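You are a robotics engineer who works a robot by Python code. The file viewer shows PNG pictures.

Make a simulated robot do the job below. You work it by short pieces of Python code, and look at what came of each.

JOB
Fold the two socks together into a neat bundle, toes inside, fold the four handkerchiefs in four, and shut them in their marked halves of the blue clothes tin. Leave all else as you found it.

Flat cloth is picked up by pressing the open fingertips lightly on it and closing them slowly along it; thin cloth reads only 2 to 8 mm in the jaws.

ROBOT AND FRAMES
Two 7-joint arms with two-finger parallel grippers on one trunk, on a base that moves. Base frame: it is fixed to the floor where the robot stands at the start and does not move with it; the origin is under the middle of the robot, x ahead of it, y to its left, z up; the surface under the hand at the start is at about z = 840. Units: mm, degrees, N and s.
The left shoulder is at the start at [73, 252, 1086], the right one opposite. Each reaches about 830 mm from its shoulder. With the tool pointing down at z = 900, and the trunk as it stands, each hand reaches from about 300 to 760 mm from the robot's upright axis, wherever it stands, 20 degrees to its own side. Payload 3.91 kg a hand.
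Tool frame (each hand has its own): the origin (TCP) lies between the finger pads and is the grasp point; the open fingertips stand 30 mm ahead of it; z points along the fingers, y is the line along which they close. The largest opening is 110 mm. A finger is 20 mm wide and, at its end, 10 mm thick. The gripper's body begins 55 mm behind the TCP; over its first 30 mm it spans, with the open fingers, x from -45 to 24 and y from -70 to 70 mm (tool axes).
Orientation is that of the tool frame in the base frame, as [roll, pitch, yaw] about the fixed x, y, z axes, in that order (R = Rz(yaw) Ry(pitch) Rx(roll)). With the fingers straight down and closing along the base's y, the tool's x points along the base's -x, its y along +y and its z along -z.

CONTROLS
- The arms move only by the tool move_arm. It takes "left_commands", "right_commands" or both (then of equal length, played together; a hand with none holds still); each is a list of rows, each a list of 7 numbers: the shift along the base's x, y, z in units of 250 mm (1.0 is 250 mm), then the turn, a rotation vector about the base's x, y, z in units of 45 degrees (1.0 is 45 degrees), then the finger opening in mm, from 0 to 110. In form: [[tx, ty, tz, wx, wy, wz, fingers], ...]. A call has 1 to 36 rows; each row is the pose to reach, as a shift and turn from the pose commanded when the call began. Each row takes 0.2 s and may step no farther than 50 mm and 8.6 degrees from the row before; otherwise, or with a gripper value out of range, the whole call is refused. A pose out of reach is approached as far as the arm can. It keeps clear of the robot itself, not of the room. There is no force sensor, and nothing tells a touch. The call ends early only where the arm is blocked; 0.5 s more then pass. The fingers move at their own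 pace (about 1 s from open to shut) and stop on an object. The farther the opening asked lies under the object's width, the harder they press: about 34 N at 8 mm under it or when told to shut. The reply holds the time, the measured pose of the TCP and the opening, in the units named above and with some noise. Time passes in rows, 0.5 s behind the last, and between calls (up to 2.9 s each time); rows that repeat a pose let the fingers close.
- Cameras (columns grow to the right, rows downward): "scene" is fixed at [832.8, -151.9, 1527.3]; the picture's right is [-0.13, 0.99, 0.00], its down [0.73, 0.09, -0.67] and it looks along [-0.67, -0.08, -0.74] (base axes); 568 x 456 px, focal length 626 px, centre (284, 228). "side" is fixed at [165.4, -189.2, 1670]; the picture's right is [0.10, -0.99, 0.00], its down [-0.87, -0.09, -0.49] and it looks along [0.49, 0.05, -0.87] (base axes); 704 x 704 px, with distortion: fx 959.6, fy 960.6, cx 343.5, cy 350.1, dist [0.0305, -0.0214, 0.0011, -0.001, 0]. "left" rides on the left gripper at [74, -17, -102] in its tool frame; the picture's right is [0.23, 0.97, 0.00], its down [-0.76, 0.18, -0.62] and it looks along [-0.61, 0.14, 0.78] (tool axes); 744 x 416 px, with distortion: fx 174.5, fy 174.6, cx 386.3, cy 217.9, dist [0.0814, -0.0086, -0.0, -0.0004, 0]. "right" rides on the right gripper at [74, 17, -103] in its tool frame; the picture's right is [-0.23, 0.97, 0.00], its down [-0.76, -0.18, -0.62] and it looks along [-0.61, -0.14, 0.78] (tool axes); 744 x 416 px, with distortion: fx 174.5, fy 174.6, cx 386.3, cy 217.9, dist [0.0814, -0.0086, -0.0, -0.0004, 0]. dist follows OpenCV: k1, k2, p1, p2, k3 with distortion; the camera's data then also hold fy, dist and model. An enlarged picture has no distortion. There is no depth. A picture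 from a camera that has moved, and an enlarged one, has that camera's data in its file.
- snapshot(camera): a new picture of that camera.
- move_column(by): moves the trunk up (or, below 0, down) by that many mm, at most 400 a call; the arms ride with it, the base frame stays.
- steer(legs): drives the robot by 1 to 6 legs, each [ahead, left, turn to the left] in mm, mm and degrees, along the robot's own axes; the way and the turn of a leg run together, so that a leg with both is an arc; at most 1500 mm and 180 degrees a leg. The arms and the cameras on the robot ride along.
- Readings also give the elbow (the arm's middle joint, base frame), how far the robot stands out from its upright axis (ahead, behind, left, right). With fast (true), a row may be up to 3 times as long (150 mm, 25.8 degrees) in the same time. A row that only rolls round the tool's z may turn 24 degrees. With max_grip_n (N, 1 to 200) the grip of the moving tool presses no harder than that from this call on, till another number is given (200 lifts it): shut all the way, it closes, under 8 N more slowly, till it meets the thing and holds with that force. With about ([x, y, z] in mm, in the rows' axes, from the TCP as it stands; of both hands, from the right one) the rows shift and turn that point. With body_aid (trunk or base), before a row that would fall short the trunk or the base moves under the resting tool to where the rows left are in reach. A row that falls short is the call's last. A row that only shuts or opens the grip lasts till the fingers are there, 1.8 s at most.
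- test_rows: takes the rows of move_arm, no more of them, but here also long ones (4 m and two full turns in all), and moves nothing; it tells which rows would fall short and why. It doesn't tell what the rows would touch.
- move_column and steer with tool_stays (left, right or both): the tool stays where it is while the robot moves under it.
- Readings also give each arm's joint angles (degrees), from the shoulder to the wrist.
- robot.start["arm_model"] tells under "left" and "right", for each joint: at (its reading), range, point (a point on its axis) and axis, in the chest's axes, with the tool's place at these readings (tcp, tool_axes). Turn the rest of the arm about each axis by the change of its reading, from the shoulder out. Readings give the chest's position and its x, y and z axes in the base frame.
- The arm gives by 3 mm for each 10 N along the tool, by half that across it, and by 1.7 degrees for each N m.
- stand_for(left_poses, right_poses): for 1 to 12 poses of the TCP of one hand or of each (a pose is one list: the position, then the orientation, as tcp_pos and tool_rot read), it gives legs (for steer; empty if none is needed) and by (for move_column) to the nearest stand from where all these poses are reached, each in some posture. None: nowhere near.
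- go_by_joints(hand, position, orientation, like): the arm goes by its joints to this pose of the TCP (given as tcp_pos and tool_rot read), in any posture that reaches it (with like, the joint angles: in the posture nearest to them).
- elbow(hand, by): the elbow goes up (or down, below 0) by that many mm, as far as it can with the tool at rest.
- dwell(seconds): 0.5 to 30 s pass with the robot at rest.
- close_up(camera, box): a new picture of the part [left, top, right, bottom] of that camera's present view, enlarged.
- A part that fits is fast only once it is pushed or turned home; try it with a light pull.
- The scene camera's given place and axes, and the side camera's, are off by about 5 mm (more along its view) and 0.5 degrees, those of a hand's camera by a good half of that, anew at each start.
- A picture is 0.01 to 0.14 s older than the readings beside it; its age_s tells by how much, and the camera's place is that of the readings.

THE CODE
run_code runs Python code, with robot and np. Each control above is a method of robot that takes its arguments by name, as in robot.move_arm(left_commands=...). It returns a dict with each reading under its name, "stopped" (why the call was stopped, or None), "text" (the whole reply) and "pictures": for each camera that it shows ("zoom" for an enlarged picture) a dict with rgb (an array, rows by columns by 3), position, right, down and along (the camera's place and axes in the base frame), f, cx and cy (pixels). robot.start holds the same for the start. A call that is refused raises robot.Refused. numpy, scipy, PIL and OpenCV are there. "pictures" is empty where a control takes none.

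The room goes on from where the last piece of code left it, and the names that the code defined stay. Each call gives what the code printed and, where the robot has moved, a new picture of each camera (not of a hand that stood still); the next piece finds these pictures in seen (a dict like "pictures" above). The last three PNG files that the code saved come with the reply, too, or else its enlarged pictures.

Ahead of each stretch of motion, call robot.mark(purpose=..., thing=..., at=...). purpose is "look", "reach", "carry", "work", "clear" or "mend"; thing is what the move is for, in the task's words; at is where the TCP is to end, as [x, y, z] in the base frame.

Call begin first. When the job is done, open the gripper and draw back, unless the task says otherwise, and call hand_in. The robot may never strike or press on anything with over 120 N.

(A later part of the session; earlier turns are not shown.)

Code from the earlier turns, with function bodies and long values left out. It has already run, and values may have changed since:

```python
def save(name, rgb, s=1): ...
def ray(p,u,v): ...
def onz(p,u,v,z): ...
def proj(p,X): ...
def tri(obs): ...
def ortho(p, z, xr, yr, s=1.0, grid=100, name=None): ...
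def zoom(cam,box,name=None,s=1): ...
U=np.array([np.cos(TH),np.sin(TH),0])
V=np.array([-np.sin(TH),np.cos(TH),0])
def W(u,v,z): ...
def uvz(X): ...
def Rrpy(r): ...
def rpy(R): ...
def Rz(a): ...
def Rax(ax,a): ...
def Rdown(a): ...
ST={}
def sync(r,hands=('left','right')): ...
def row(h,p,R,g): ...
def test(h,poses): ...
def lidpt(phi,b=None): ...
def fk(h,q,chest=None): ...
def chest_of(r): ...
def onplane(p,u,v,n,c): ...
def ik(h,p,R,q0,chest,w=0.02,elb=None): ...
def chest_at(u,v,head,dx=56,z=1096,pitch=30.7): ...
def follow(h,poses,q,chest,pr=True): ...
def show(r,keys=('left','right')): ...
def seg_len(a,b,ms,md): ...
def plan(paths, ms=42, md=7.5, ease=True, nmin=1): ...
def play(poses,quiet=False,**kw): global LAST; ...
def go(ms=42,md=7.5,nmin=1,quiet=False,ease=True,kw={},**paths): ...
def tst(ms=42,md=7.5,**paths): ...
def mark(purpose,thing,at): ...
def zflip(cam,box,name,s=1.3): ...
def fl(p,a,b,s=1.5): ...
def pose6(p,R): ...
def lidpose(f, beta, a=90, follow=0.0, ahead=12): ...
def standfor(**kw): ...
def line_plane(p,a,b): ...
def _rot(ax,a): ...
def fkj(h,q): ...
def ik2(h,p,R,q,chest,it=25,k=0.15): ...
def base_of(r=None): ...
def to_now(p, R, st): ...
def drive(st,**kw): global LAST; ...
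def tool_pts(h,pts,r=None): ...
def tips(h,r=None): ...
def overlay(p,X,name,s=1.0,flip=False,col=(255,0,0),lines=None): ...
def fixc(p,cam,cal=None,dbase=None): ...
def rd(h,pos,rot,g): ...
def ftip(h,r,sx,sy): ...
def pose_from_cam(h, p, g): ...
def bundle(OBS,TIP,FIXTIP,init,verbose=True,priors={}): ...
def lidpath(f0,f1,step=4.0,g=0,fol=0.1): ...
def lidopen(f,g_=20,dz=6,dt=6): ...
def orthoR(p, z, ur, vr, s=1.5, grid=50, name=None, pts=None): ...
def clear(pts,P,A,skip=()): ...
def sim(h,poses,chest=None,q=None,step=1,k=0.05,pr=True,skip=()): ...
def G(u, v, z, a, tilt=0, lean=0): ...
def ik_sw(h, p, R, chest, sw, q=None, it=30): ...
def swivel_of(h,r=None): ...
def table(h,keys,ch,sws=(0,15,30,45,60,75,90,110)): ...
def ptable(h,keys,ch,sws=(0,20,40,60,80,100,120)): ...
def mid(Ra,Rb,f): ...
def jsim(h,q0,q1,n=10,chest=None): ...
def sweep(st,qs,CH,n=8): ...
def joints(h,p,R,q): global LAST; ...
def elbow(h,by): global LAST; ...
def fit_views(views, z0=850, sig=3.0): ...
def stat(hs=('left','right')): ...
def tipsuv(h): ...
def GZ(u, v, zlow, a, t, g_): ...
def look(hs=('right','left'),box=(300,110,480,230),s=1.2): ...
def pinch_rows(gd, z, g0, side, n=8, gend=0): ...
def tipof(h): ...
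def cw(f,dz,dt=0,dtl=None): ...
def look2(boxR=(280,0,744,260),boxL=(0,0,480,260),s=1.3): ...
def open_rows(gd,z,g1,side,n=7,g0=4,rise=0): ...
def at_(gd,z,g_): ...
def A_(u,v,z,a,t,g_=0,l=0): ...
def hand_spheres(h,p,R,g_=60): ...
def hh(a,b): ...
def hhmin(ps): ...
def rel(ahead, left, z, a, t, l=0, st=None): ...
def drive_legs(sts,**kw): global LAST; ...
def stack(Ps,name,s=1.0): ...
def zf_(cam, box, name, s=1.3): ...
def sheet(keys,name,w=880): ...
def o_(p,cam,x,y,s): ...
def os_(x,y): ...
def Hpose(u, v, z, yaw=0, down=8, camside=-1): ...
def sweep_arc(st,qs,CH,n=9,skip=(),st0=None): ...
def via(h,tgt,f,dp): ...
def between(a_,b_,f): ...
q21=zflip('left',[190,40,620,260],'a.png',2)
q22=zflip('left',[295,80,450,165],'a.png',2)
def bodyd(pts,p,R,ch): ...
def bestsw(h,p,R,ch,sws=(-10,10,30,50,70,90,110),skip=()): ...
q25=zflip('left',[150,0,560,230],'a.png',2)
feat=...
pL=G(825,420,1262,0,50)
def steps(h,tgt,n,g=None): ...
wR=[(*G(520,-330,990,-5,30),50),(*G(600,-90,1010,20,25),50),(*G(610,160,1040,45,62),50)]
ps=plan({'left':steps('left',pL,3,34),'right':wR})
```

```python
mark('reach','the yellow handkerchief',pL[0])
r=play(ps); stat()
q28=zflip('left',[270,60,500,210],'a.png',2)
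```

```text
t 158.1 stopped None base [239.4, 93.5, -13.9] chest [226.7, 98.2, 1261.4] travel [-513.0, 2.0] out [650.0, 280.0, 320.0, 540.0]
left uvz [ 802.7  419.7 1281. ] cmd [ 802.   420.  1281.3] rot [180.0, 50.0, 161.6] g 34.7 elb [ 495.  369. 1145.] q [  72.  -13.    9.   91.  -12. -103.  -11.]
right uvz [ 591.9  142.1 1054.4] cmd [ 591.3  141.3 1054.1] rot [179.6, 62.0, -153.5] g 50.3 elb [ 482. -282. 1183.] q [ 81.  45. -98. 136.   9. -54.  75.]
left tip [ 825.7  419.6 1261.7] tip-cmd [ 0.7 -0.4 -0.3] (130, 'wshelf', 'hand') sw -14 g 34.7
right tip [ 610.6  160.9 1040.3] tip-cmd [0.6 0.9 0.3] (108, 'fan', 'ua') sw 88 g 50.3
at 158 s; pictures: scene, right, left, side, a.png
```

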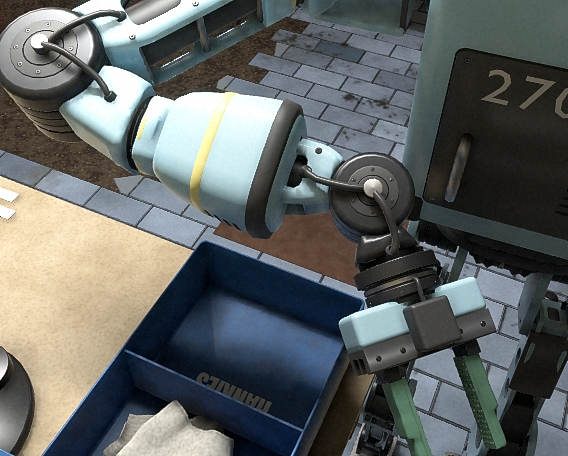

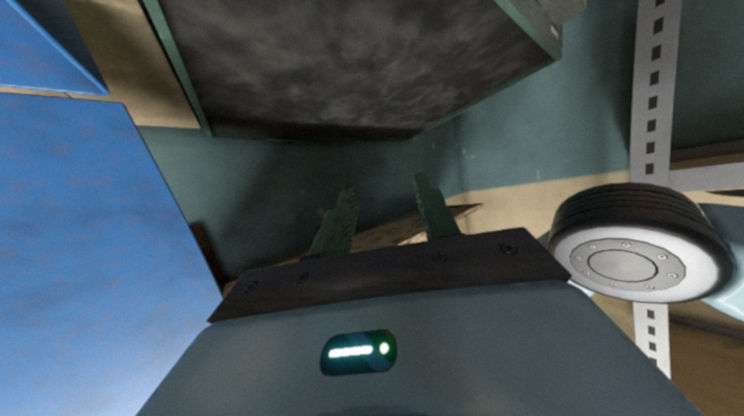

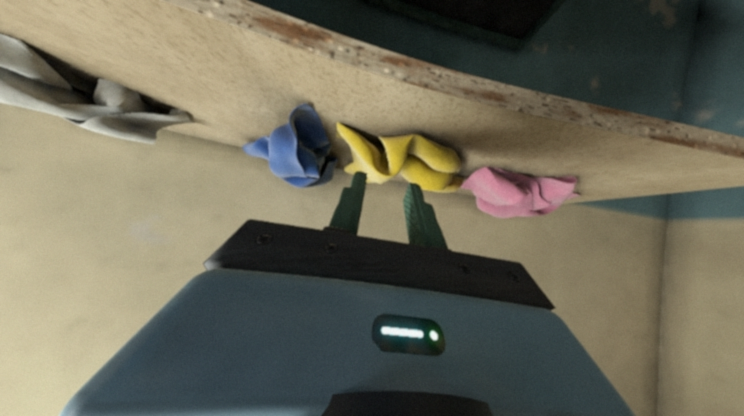

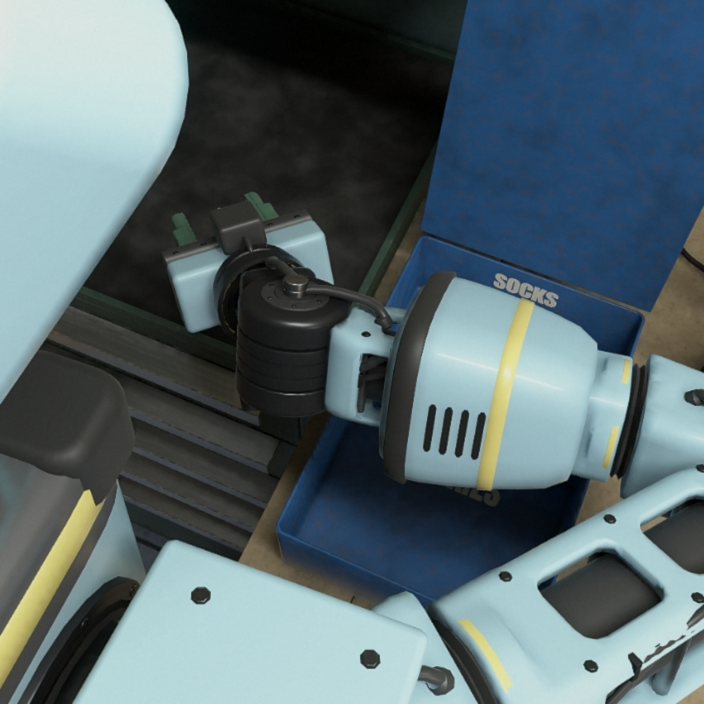

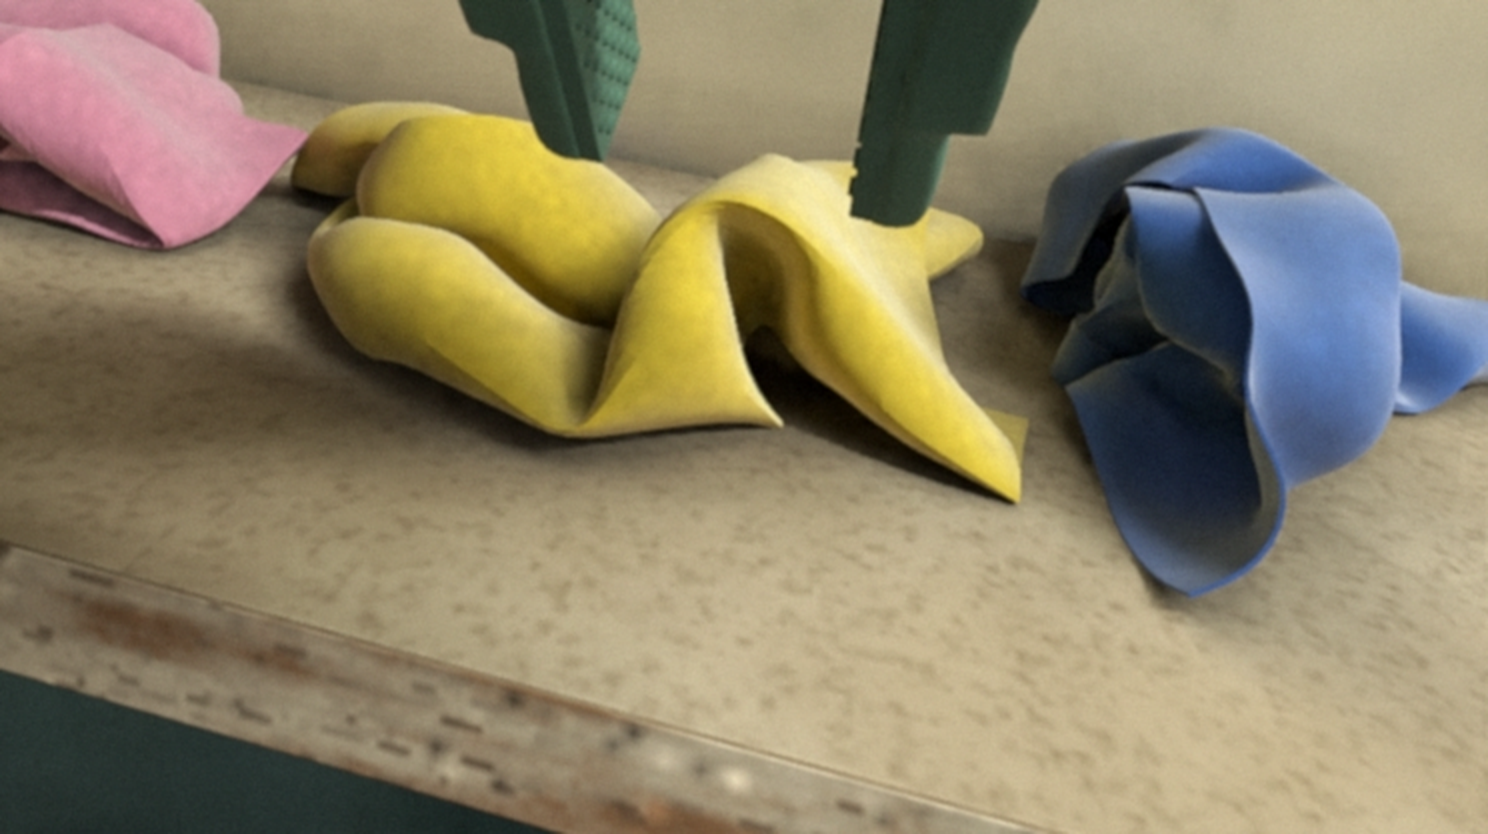

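```python
feat={'apex':((715,205,q28,2),(705,645,q25,2)),'blue c':((1194,190,q28,2),(1085,597,q25,2)),'blue c2':((1126,188,q28,2),(1031,586,q25,2)),'pink c':((309,131,q28,2),(370,483,q25,2)),'pink front':((165,249,q28,2),(247,616,q25,2)),'yel r':((983,237,q28,2),(898,580,q25,2))}
for k_,obs in feat.items():
    X_,e_=tri([o_(p_,'left',x,y,s_) for x,y,p_,s_ in obs]); print(k_,uvz(X_).round(0),e_)
for z_ in (1186,1190,1194):
    print(z_,[uvz(onz(*o_(q28,'left',x,y,2),z_)).round(0) for x,y in [(782,426),(572,436),(1018,502),(1027,419),(1193,596),(165,249),(500,675)]])
print([tri([o_(q28,'left',*a_,2),o_(q22,'left',*b_,2)]) and uvz(tri([o_(q28,'left',*a_,2),o_(q22,'left',*b_,2)])[0]).round(0) for a_,b_ in [((782,426),(557,533)),((1018,502),(783,608)),((1027,419),(813,540)),((715,205),(505,298))]])
```

```text
apex [ 868.  426. 1238.] [0.4, 0.4]
blue c [ 928.  324. 1247.] [0.8, 0.8]
blue c2 [ 931.  337. 1244.] [0.1, 0.1]
pink c [ 929.  544. 1218.] [0.3, 0.3]
pink front [ 887.  551. 1197.] [0.4, 0.4]
yel r [ 991.  360. 1210.] [0.1, 0.1]
1186 [array([ 896.,  407., 1186.]), array([ 871.,  447., 1186.]), array([ 887.,  358., 1186.]), array([ 928.,  351., 1186.]), array([ 869.,  329., 1186.]), array([ 911.,  568., 1186.]), array([ 808.,  437., 1186.])]
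1190 [array([ 887.,  407., 1190.]), array([ 864.,  445., 1190.]), array([ 879.,  360., 1190.]), array([ 918.,  353., 1190.]), array([ 862.,  332., 1190.]), array([ 902.,  562., 1190.]), array([ 803.,  435., 1190.])]
1194 [array([ 879.,  407., 1194.]), array([ 856.,  443., 1194.]), array([ 871.,  361., 1194.]), array([ 909.,  355., 1194.]), array([ 855.,  335., 1194.]), array([ 893.,  555., 1194.]), array([ 798.,  434., 1194.])]
[array([ 833.,  406., 1216.]), array([ 849.,  365., 1207.]), array([ 879.,  360., 1208.]), array([ 541.,  385., 1330.])]
at 158 s; pictures: none, as the robot has not moved
```

```python
gp=G(887,427,1208,0,64)
wl=[(*G(843,427,1229,0,62),48),(*gp,48)]
ps=plan({'left':wl},ms=22); sim('left',ps['left'],step=0)
mark('reach','the yellow handkerchief',gp[0])
r=play(ps,quiet=True); stat(['left'])
q29=zflip('left',[270,80,500,230],'a.png',1.6)
```

```text
left worst (41, 'wshelf', 'hand', 5) margin 11 err 0.0 body 191
left tip [ 888.5  427.2 1207.8] tip-cmd [ 1.5  0.2 -0.2] (41, 'wshelf', 'hand') sw -11 g 47.6
at 160 s; pictures: scene, left, side, a.png
```

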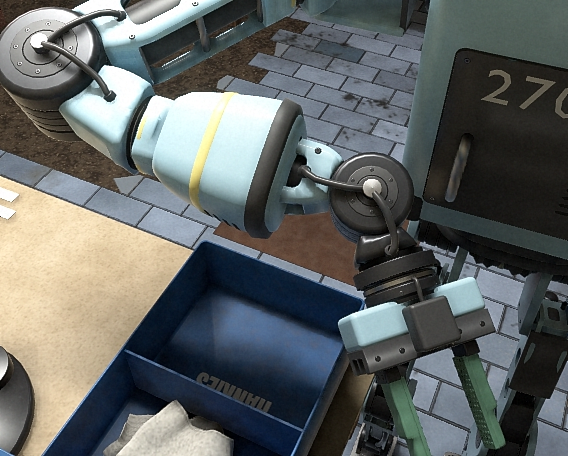

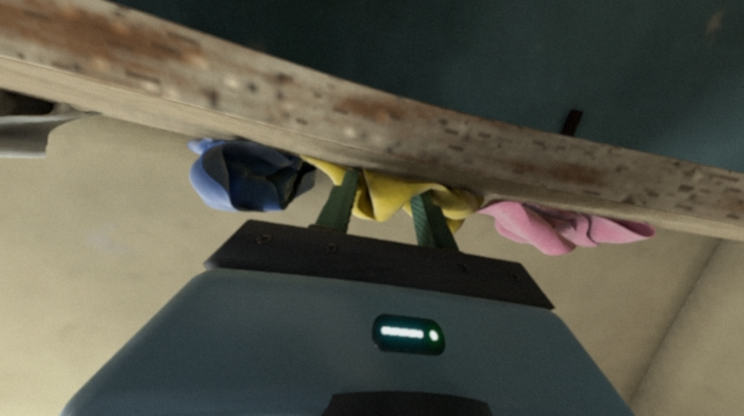

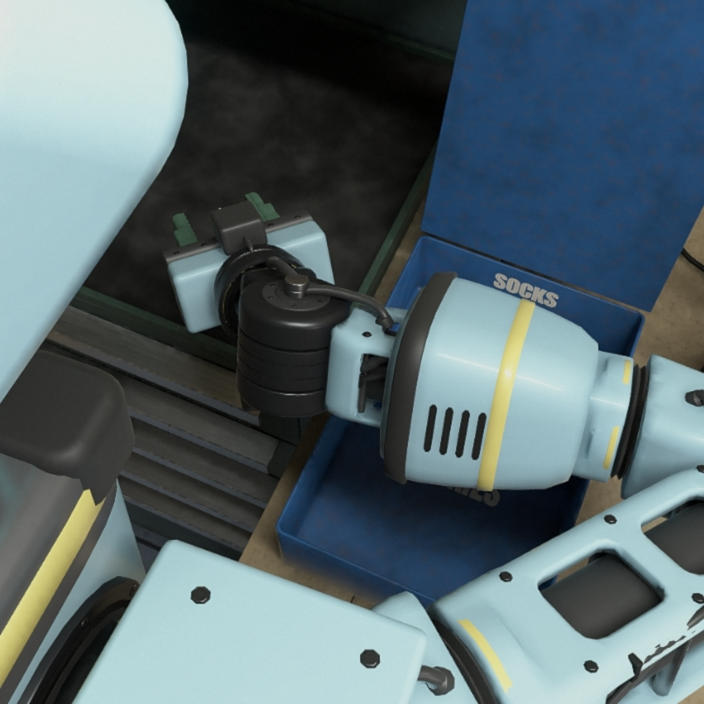

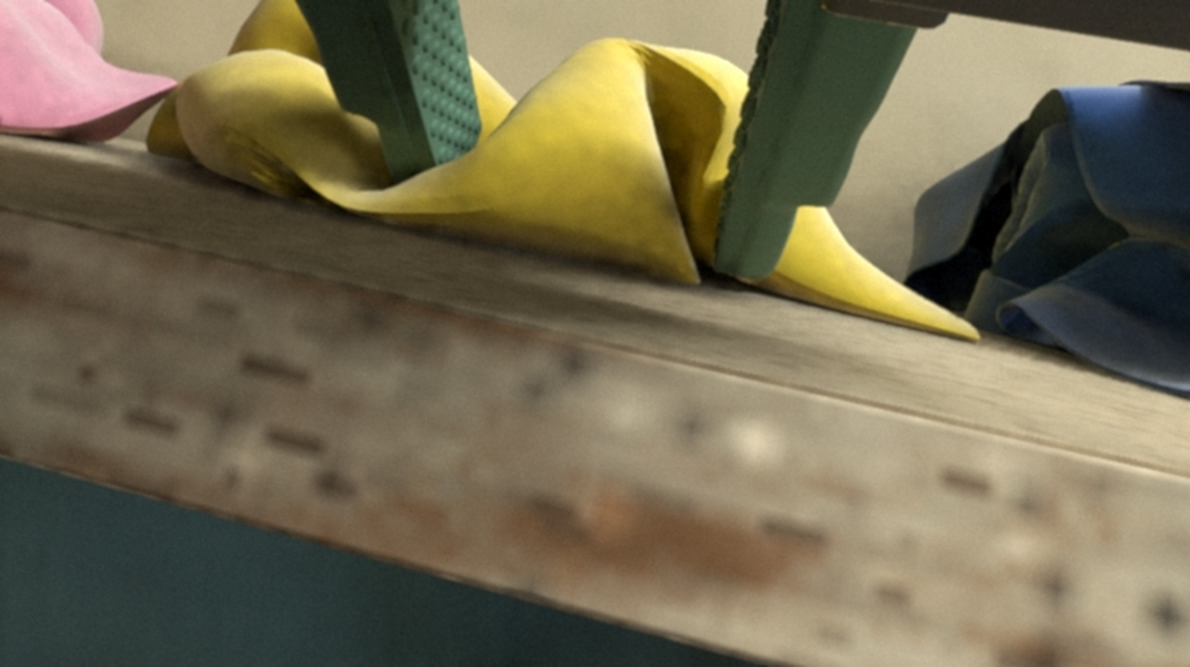

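```python
r=play({'left':[(*gp,g_) for g_ in (38,28,18,8,0,0)]},max_grip_n=10,quiet=True); stat(['left'])
q30=zflip('left',[270,80,500,230],'a.png',1.6)
```

```text
left tip [ 887.7  427.1 1208.1] tip-cmd [0.7 0.1 0.1] (41, 'wshelf', 'hand') sw -11 g 2.7
at 164 s; pictures: scene, left, side, a.png
```

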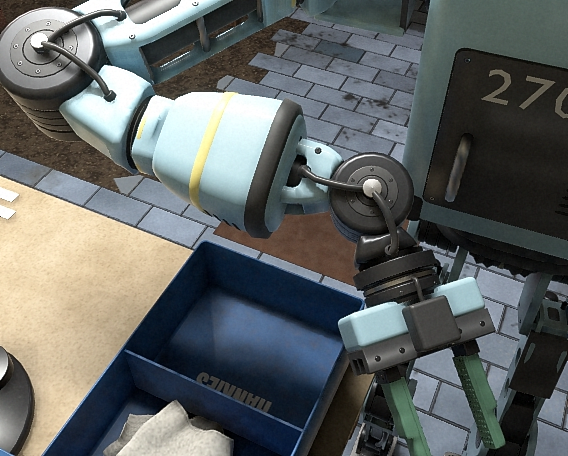

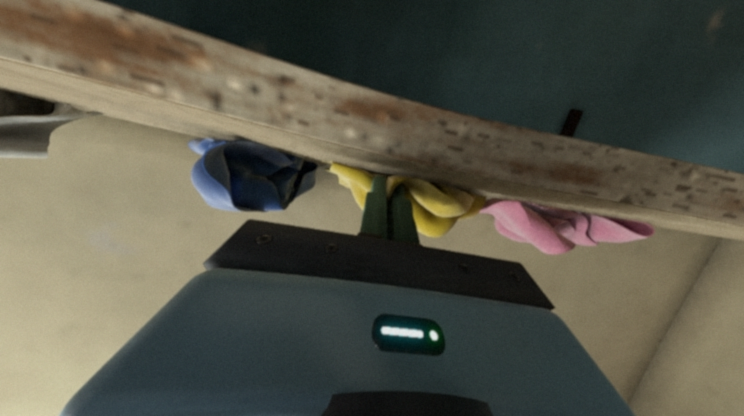

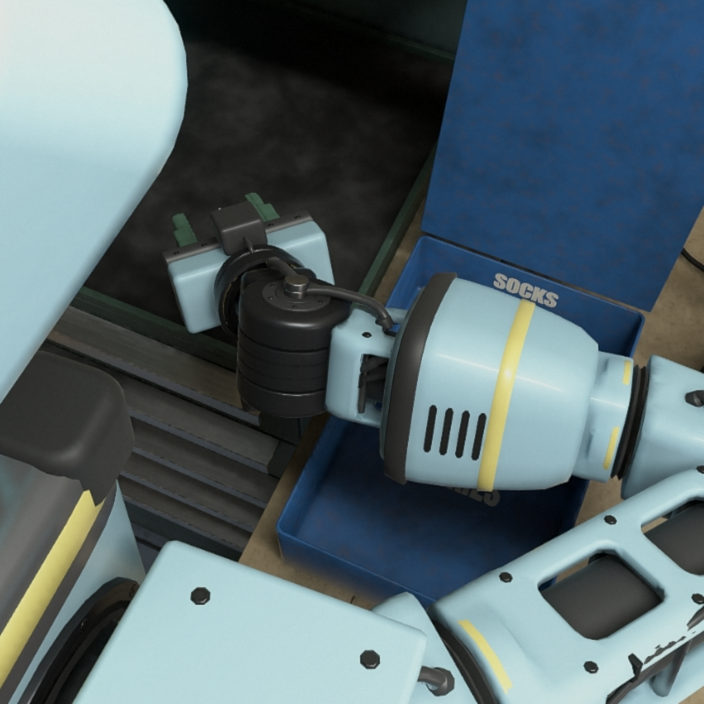

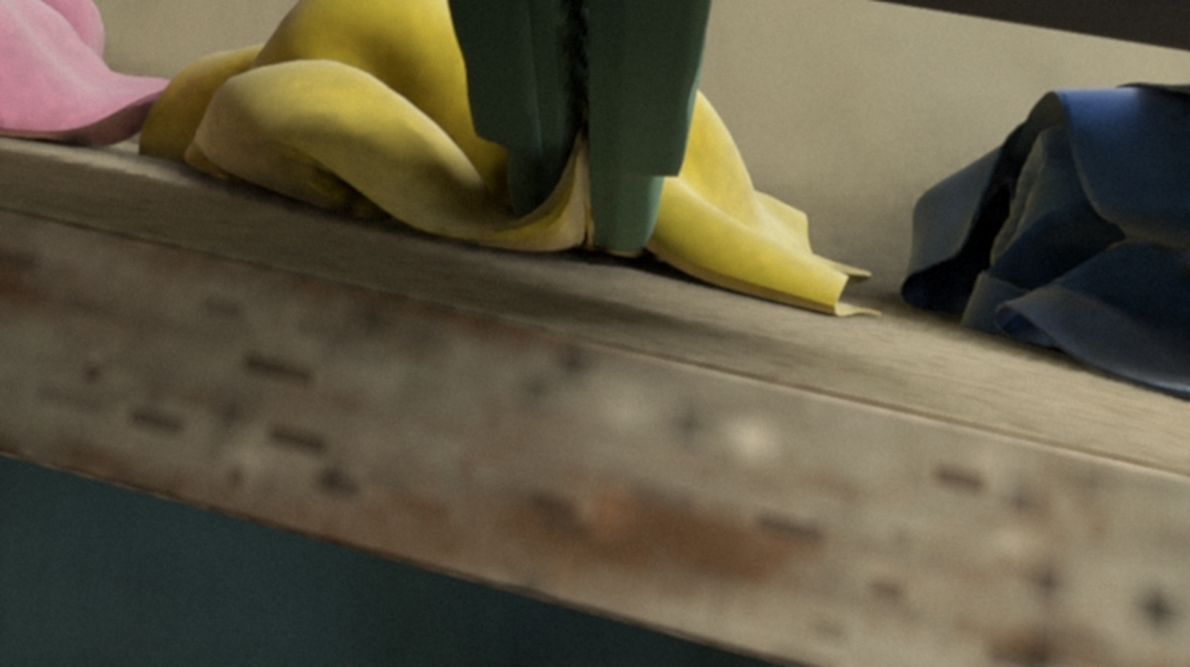

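```python
hold=G(690,370,1290,-10,72)
wl=[(*G(875,425,1290,0,66),0),(*G(800,405,1350,-4,70),0),(*G(730,385,1335,-8,72),0),(*hold,0)]
pr_=G(585,165,1060,48,84)
ps=plan({'left':wl,'right':steps('right',pr_,4,50)},ms=30); print(len(ps['left']))
sim('left',ps['left'],step=3); sim('right',ps['right'],step=0)
print(min(hh(a_[:2],b_[:2]) for a_,b_ in zip(ps['left'],ps['right'])))
mark('carry','the yellow handkerchief',hold[0])
r=play(ps,max_grip_n=25); stat()
q31=zflip('right',[210,0,560,260],'a.png',2)
```

```text
12
[ 858.  427. 1237.] e 0.0 mg 14 body 199 (54, 'wshelf', 'hand') q [ 63.  -9.   6.  87.  -5. -78.  -8.] elb [ 476.  387. 1097.]
[ 832.  421. 1314.] e 0.0 mg 14 body 212 (111, 'wshelf', 'hand') q [ 69.  -9.   4.  91.  -4. -86.  -7.] elb [ 492.  391. 1130.]
[ 764.  405. 1358.] e 0.0 mg 14 body 211 (173, 'rack', 'ua') q [ 69.  -9.   3. 106.  -0. -98.  -7.] elb [ 492.  389. 1130.]
[ 689.  384. 1330.] e 0.0 mg 9 body 192 (173, 'rack', 'ua') q [  60.   -9.    0.  125.    4. -106.   -6.] elb [ 468.  383. 1084.]
[ 662.  375. 1299.] e 0.0 mg 8 body 175 (158, 'cab', 'ua') q [  53.   -9.   -2.  132.    5. -107.   -5.] elb [ 446.  385. 1052.]
left worst (54, 'wshelf', 'hand', 0) margin 8 err 0.0 body 175
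right worst (77, 'tin', 'hand', 11) margin 6 err 0.0 body 133
243
t 166.8 stopped None base [239.4, 93.5, -13.9] chest [226.2, 98.4, 1261.9] travel [-513.0, 2.0] out [510.0, 280.0, 320.0, 550.0]
left uvz [ 662.8  374.8 1299.2] cmd [ 661.9  375.  1299.3] rot [179.8, 72.2, 151.8] g 2.6 elb [ 444.  384. 1052.] q [  53.   -9.   -2.  132.    5. -107.   -5.]
right uvz [ 566.2  143.3 1063. ] cmd [ 565.   142.8 1063.1] rot [179.4, 84.0, -150.9] g 50.3 elb [ 434. -304. 1119.] q [ 62.  49. -93. 137. -33. -45.  89.]
left tip [ 691.   369.9 1290. ] tip-cmd [ 1.  -0.1  0. ] (158, 'cab', 'ua') sw -5 g 2.6
right tip [ 586.2  165.4 1059.9] tip-cmd [ 1.2  0.4 -0.1] (77, 'tin', 'hand') sw 81 g 50.3
at 167 s; pictures: scene, right, left, side, a.png
```

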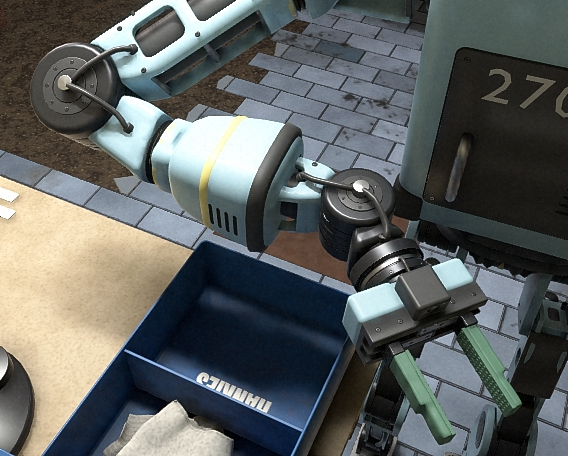

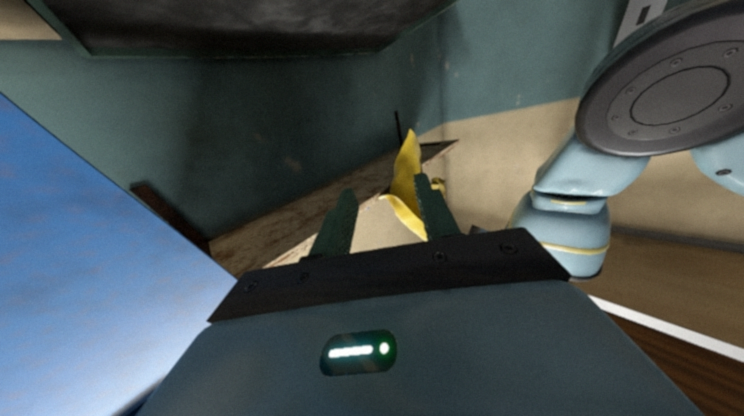

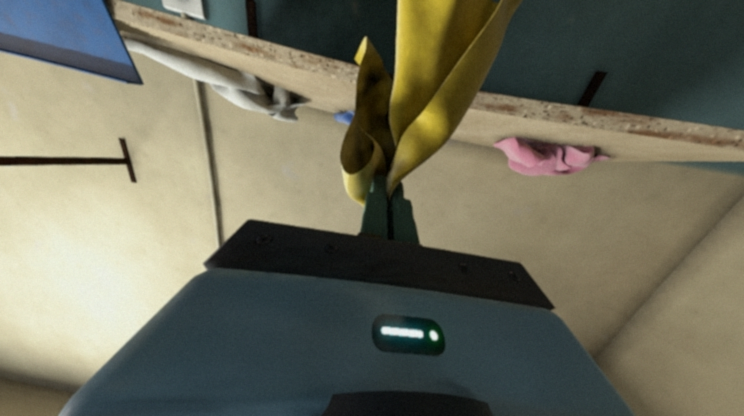

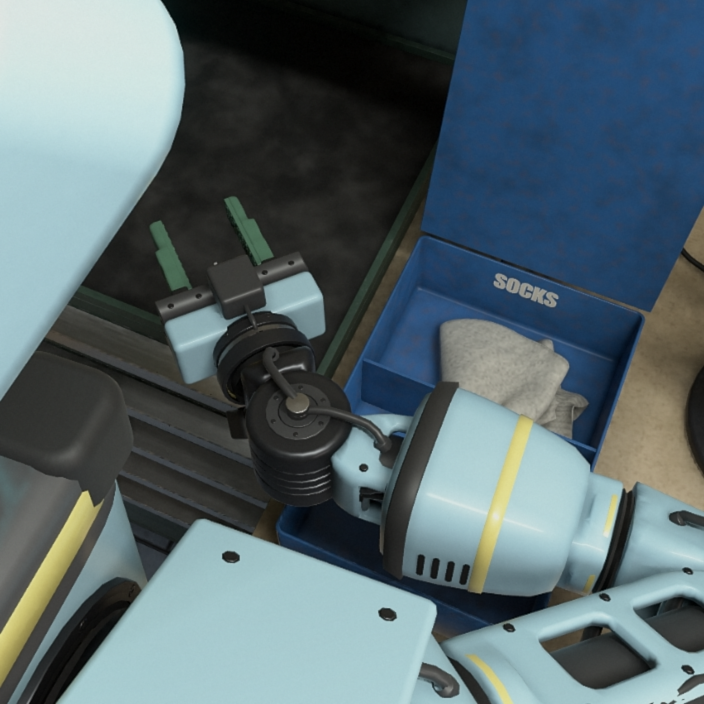

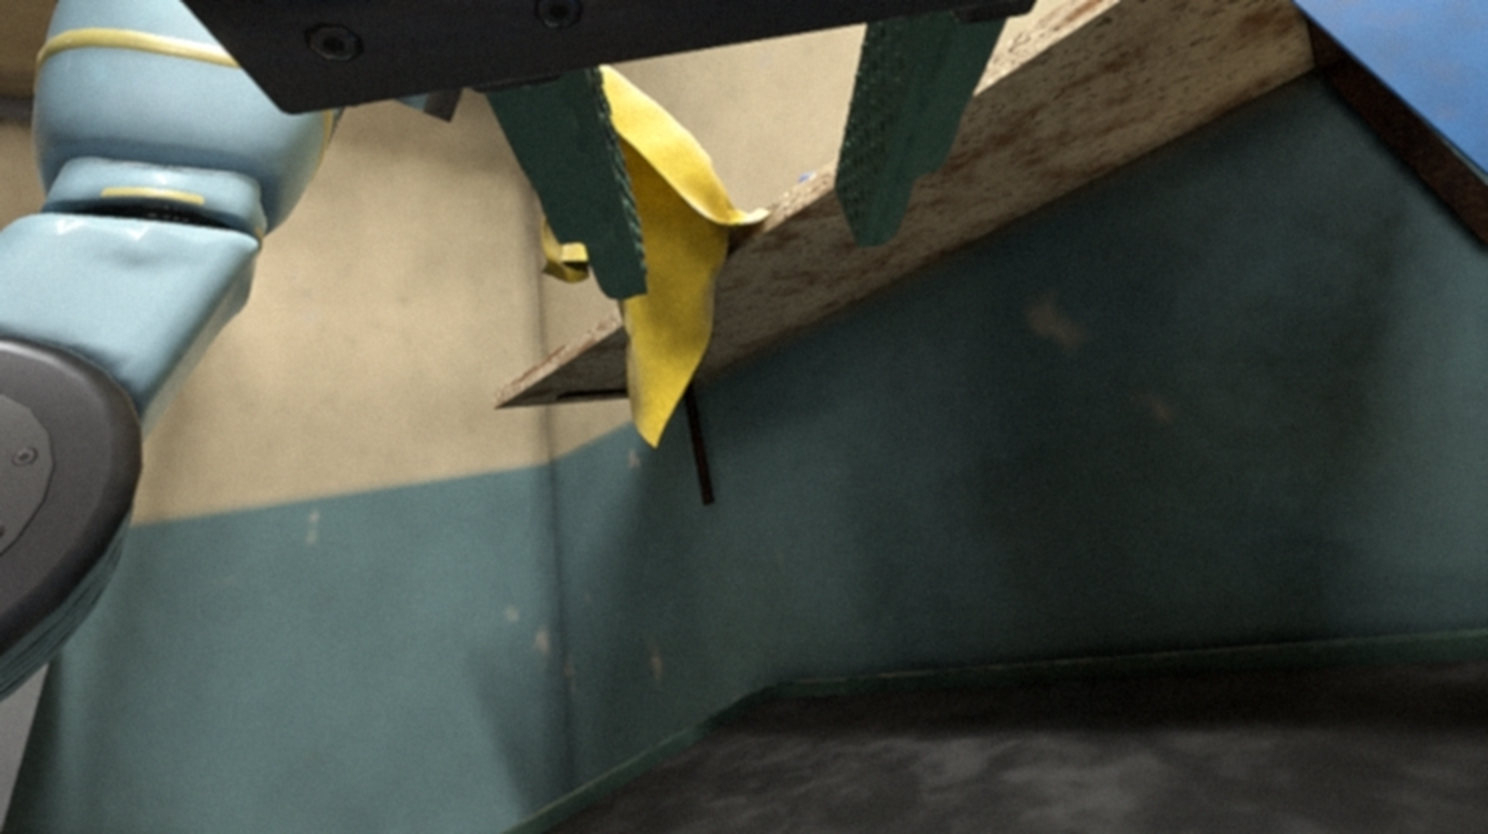

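```python
PE=dict(seen)
q32=zflip('left',[290,0,560,215],'a.png',2)
q33=zflip('right',[345,120,475,250],'b.png',2)
```

```text
at 169 s; pictures: a.png, b.png
```

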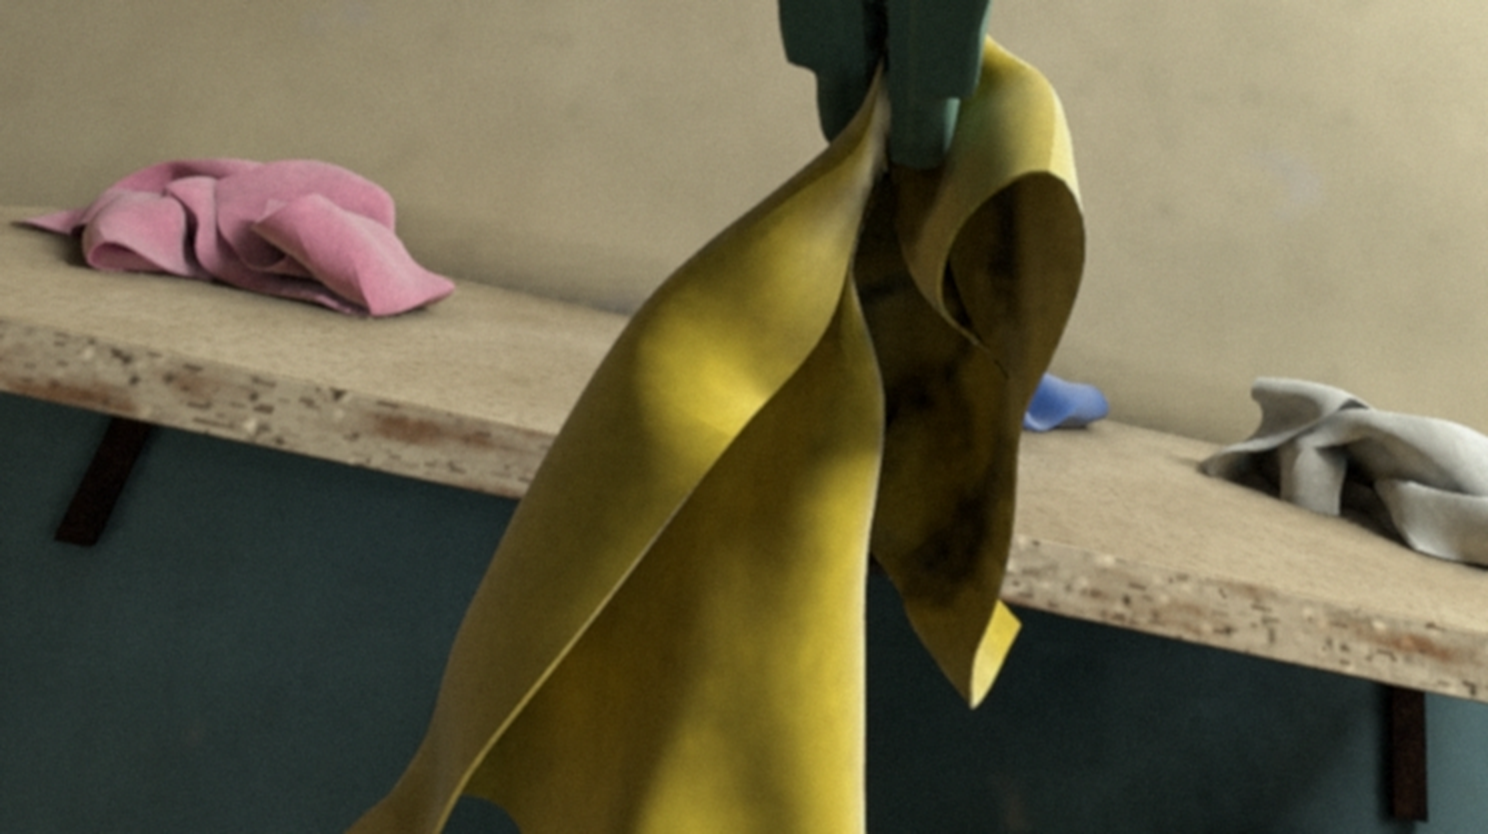

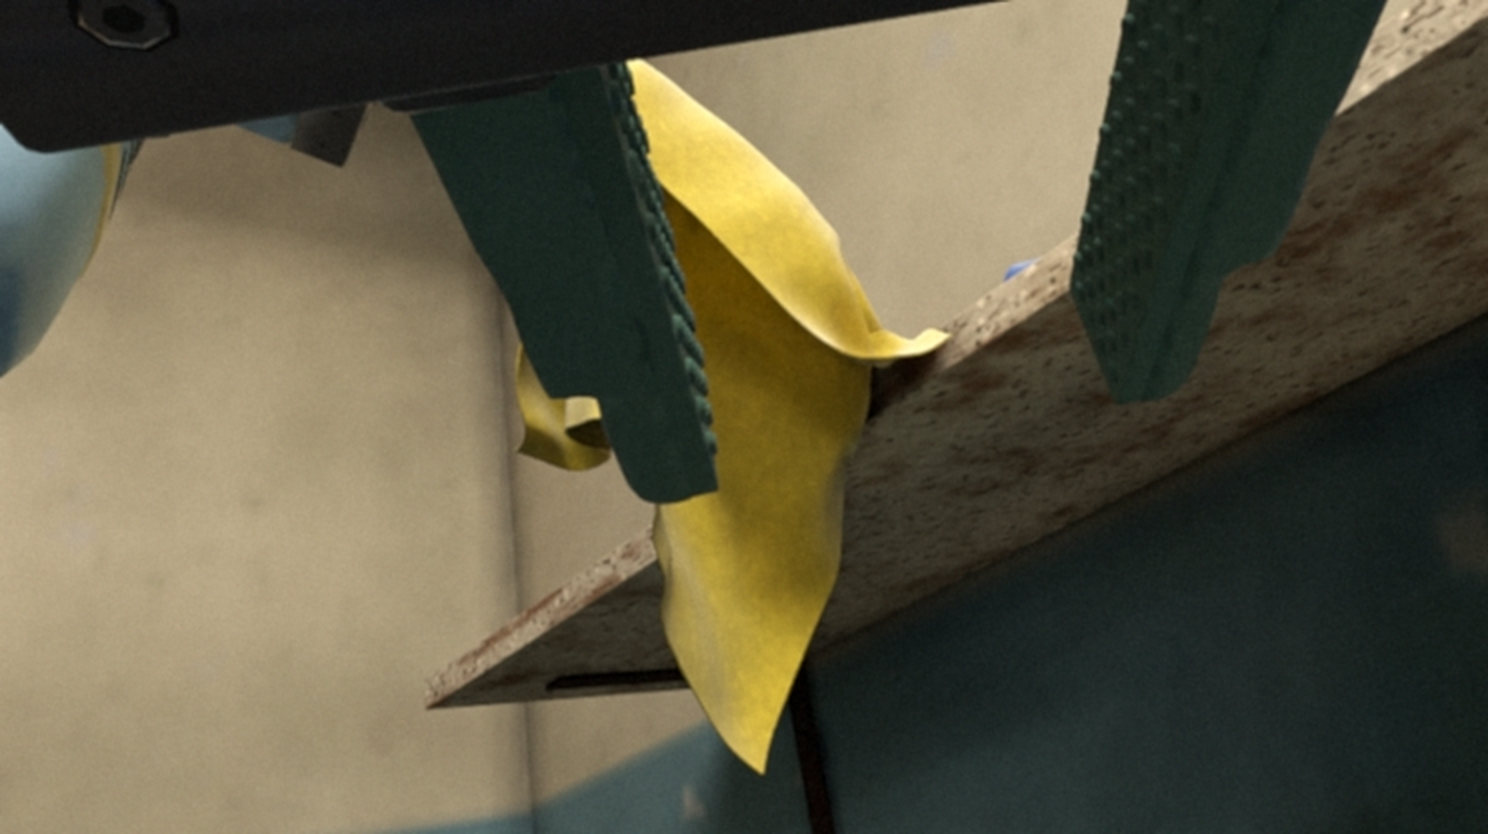

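```python
X_,e_=tri([o_(q32,'left',1022,625,2),o_(q33,'right',950,335,2)]); print('corner',uvz(X_),e_)
X_,e_=tri([o_(q32,'left',973,710,2),o_(q33,'right',888,362,2)]); print('kink',uvz(X_),e_)
X_,e_=tri([o_(q32,'left',998,600,2),o_(q33,'right',928,329,2)]); print('e',uvz(X_),e_)
for v_ in (360,380,400): print(uvz(onplane(*o_(q33,'right',763,773,2),V,v_)), uvz(onplane(*o_(q33,'right',520,450,2),V,v_+30)))
for u_ in (670,690,710): print([uvz(onplane(*o_(q32,'left',x,y,2),U,u_)).round(0) for x,y in [(885,172),(880,65),(1040,172),(1008,378),(470,795),(350,830)]])
```

```text
corner [ 782.2  303.7 1176.3] [3.5, 3.5]
kink [ 760.5  318.5 1167. ] [1.4, 1.4]
e [ 780.   311.4 1181.8] [3.0, 3.0]
[ 709.6  360.  1045.5] [ 656.4  390.  1153.6]
[ 725.8  380.  1048.7] [ 667.7  410.  1163.4]
[ 742.1  400.  1051.9] [ 679.   430.  1173.1]
[array([ 670.,  370., 1276.]), array([ 670.,  375., 1294.]), array([ 670.,  344., 1281.]), array([ 670.,  344., 1248.]), array([ 670.,  406., 1186.]), array([ 670.,  420., 1181.])]
[array([ 690.,  369., 1278.]), array([ 690.,  375., 1299.]), array([ 690.,  338., 1285.]), array([ 690.,  339., 1246.]), array([ 690.,  411., 1175.]), array([ 690.,  426., 1168.])]
[array([ 710.,  368., 1280.]), array([ 710.,  374., 1304.]), array([ 710.,  333., 1288.]), array([ 710.,  334., 1245.]), array([ 710.,  415., 1163.]), array([ 710.,  432., 1156.])]
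at 169 s; pictures: none, as the robot has not moved
```

```python
hold2=G(675,340,1260,-52,72)
pr_=G(635,125,1150,-28,0,-78)
print(uvz(pr_[1].apply([0,0,1000])).round(),uvz(pr_[0]+pr_[1].apply([74,17,-103])))
ps=plan({'left':[(*hold2,0)],'right':[(*pr_,40)]},ms=30,md=6); print(len(ps['left']))
sim('left',ps['left'],step=4); sim('right',ps['right'],step=3)
print(min(hh(a_[:2],b_[:2]) for a_,b_ in zip(ps['left'],ps['right'])))
```

```text
[ 459.  864. -208.] [ 510.2   48.  1194.3]
16
[ 662.  374. 1298.] e 0.0 mg 8 body 175 (158, 'cab', 'ua') q [  53.   -8.   -2.  132.    7. -107.   -5.] elb [ 445.  389. 1052.]
[ 661.  371. 1290.] e 0.0 mg 9 body 181 (154, 'cab', 'ua') q [  52.   -5.    3.  131.   24. -106.   -7.] elb [ 442.  411. 1046.]
[ 659.  368. 1282.] e 0.0 mg 10 body 189 (129, 'rack', 'fa') q [  52.   -1.    6.  127.   39. -105.   -9.] elb [ 438.  434. 1042.]
[ 658.  365. 1274.] e 0.0 mg 12 body 199 (107, 'rack', 'fa') q [  51.    3.    8.  122.   53. -103.  -14.] elb [ 435.  455. 1042.]
[ 657.  362. 1269.] e 0.0 mg 13 body 205 (94, 'rack', 'fa') q [  51.    5.    8.  119.   61. -102.  -16.] elb [ 434.  468. 1043.]
left worst (94, 'rack', 'fa', 15) margin 8 err 0.0 body 175
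[ 567.  141. 1067.] e 0.0 mg 7 body 135 (81, 'tin', 'hand') q [ 62.  50. -92. 137. -31. -45.  91.] elb [ 433. -306. 1122.]
[ 578.  132. 1085.] e 0.0 mg 6 body 149 (109, 'tin', 'hand') q [ 64.  53. -88. 138. -18. -40. 102.] elb [ 430. -318. 1138.]
[ 590.  124. 1104.] e 0.0 mg 6 body 167 (140, 'fan', 'fa') q [ 67.  56. -84. 138.  -5. -35. 112.] elb [ 427. -329. 1154.]
[ 601.  115. 1122.] e 0.0 mg 8 body 183 (131, 'fan', 'fa') q [ 70.  58. -81. 136.   8. -28. 121.] elb [ 423. -338. 1171.]
[ 612.  106. 1141.] e 0.0 mg 10 body 186 (118, 'fan', 'fa') q [ 73.  60. -80. 134.  22. -22. 129.] elb [ 420. -346. 1187.]
[ 621.   99. 1156.] e 0.0 mg 12 body 193 (106, 'fan', 'fa') q [ 78.  62. -81. 132.  35. -16. 134.] elb [ 418. -351. 1202.]
right worst (81, 'tin', 'hand', 0) margin 6 err 0.0 body 135
191
at 169 s; pictures: none, as the robot has not moved
```

```python
mark('reach','a corner of the yellow handkerchief',pr_[0])
r=play(ps); stat()
def upr(cam,box,name=None,s=2):
    # enlarged picture, turned so that the room's up is up; returns the picture with its turned camera data
    p=dict(zoom(cam,box)); return p
PF={c:robot.snapshot(camera=c)['pictures'][c] for c in ('left','right')}
q34=zflip('left',[260,0,560,215],'a.png',1.6)
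q35=zflip('right',[230,40,560,260],'b.png',1.6)
```

```text
t 172.6 stopped None base [239.4, 93.5, -13.9] chest [226.6, 98.2, 1261.5] travel [-513.0, 2.0] out [500.0, 280.0, 400.0, 600.0]
left uvz [ 658.6  361.9 1268.9] cmd [ 657.4  362.5 1269.3] rot [179.5, 71.8, 109.4] g 2.4 elb [ 426.  504. 1044.] q [ 51.  12.   3. 119.  65. -96. -13.]
right uvz [ 621.9   99.2 1156.5] cmd [ 621.2   99.1 1156.2] rot [102.0, 0.3, 133.7] g 40.5 elb [ 419. -351. 1199.] q [ 77.  62. -80. 132.  36. -17. 133.]
left tip [ 676.2  339.5 1259.5] tip-cmd [ 1.2 -0.5 -0.5] (80, 'rack', 'fa') sw 6 g 2.4
right tip [ 635.8  125.1 1150.3] tip-cmd [0.8 0.1 0.3] (106, 'fan', 'fa') sw 85 g 40.5
at 173 s; pictures: scene, right, left, side, a.png, b.png
```

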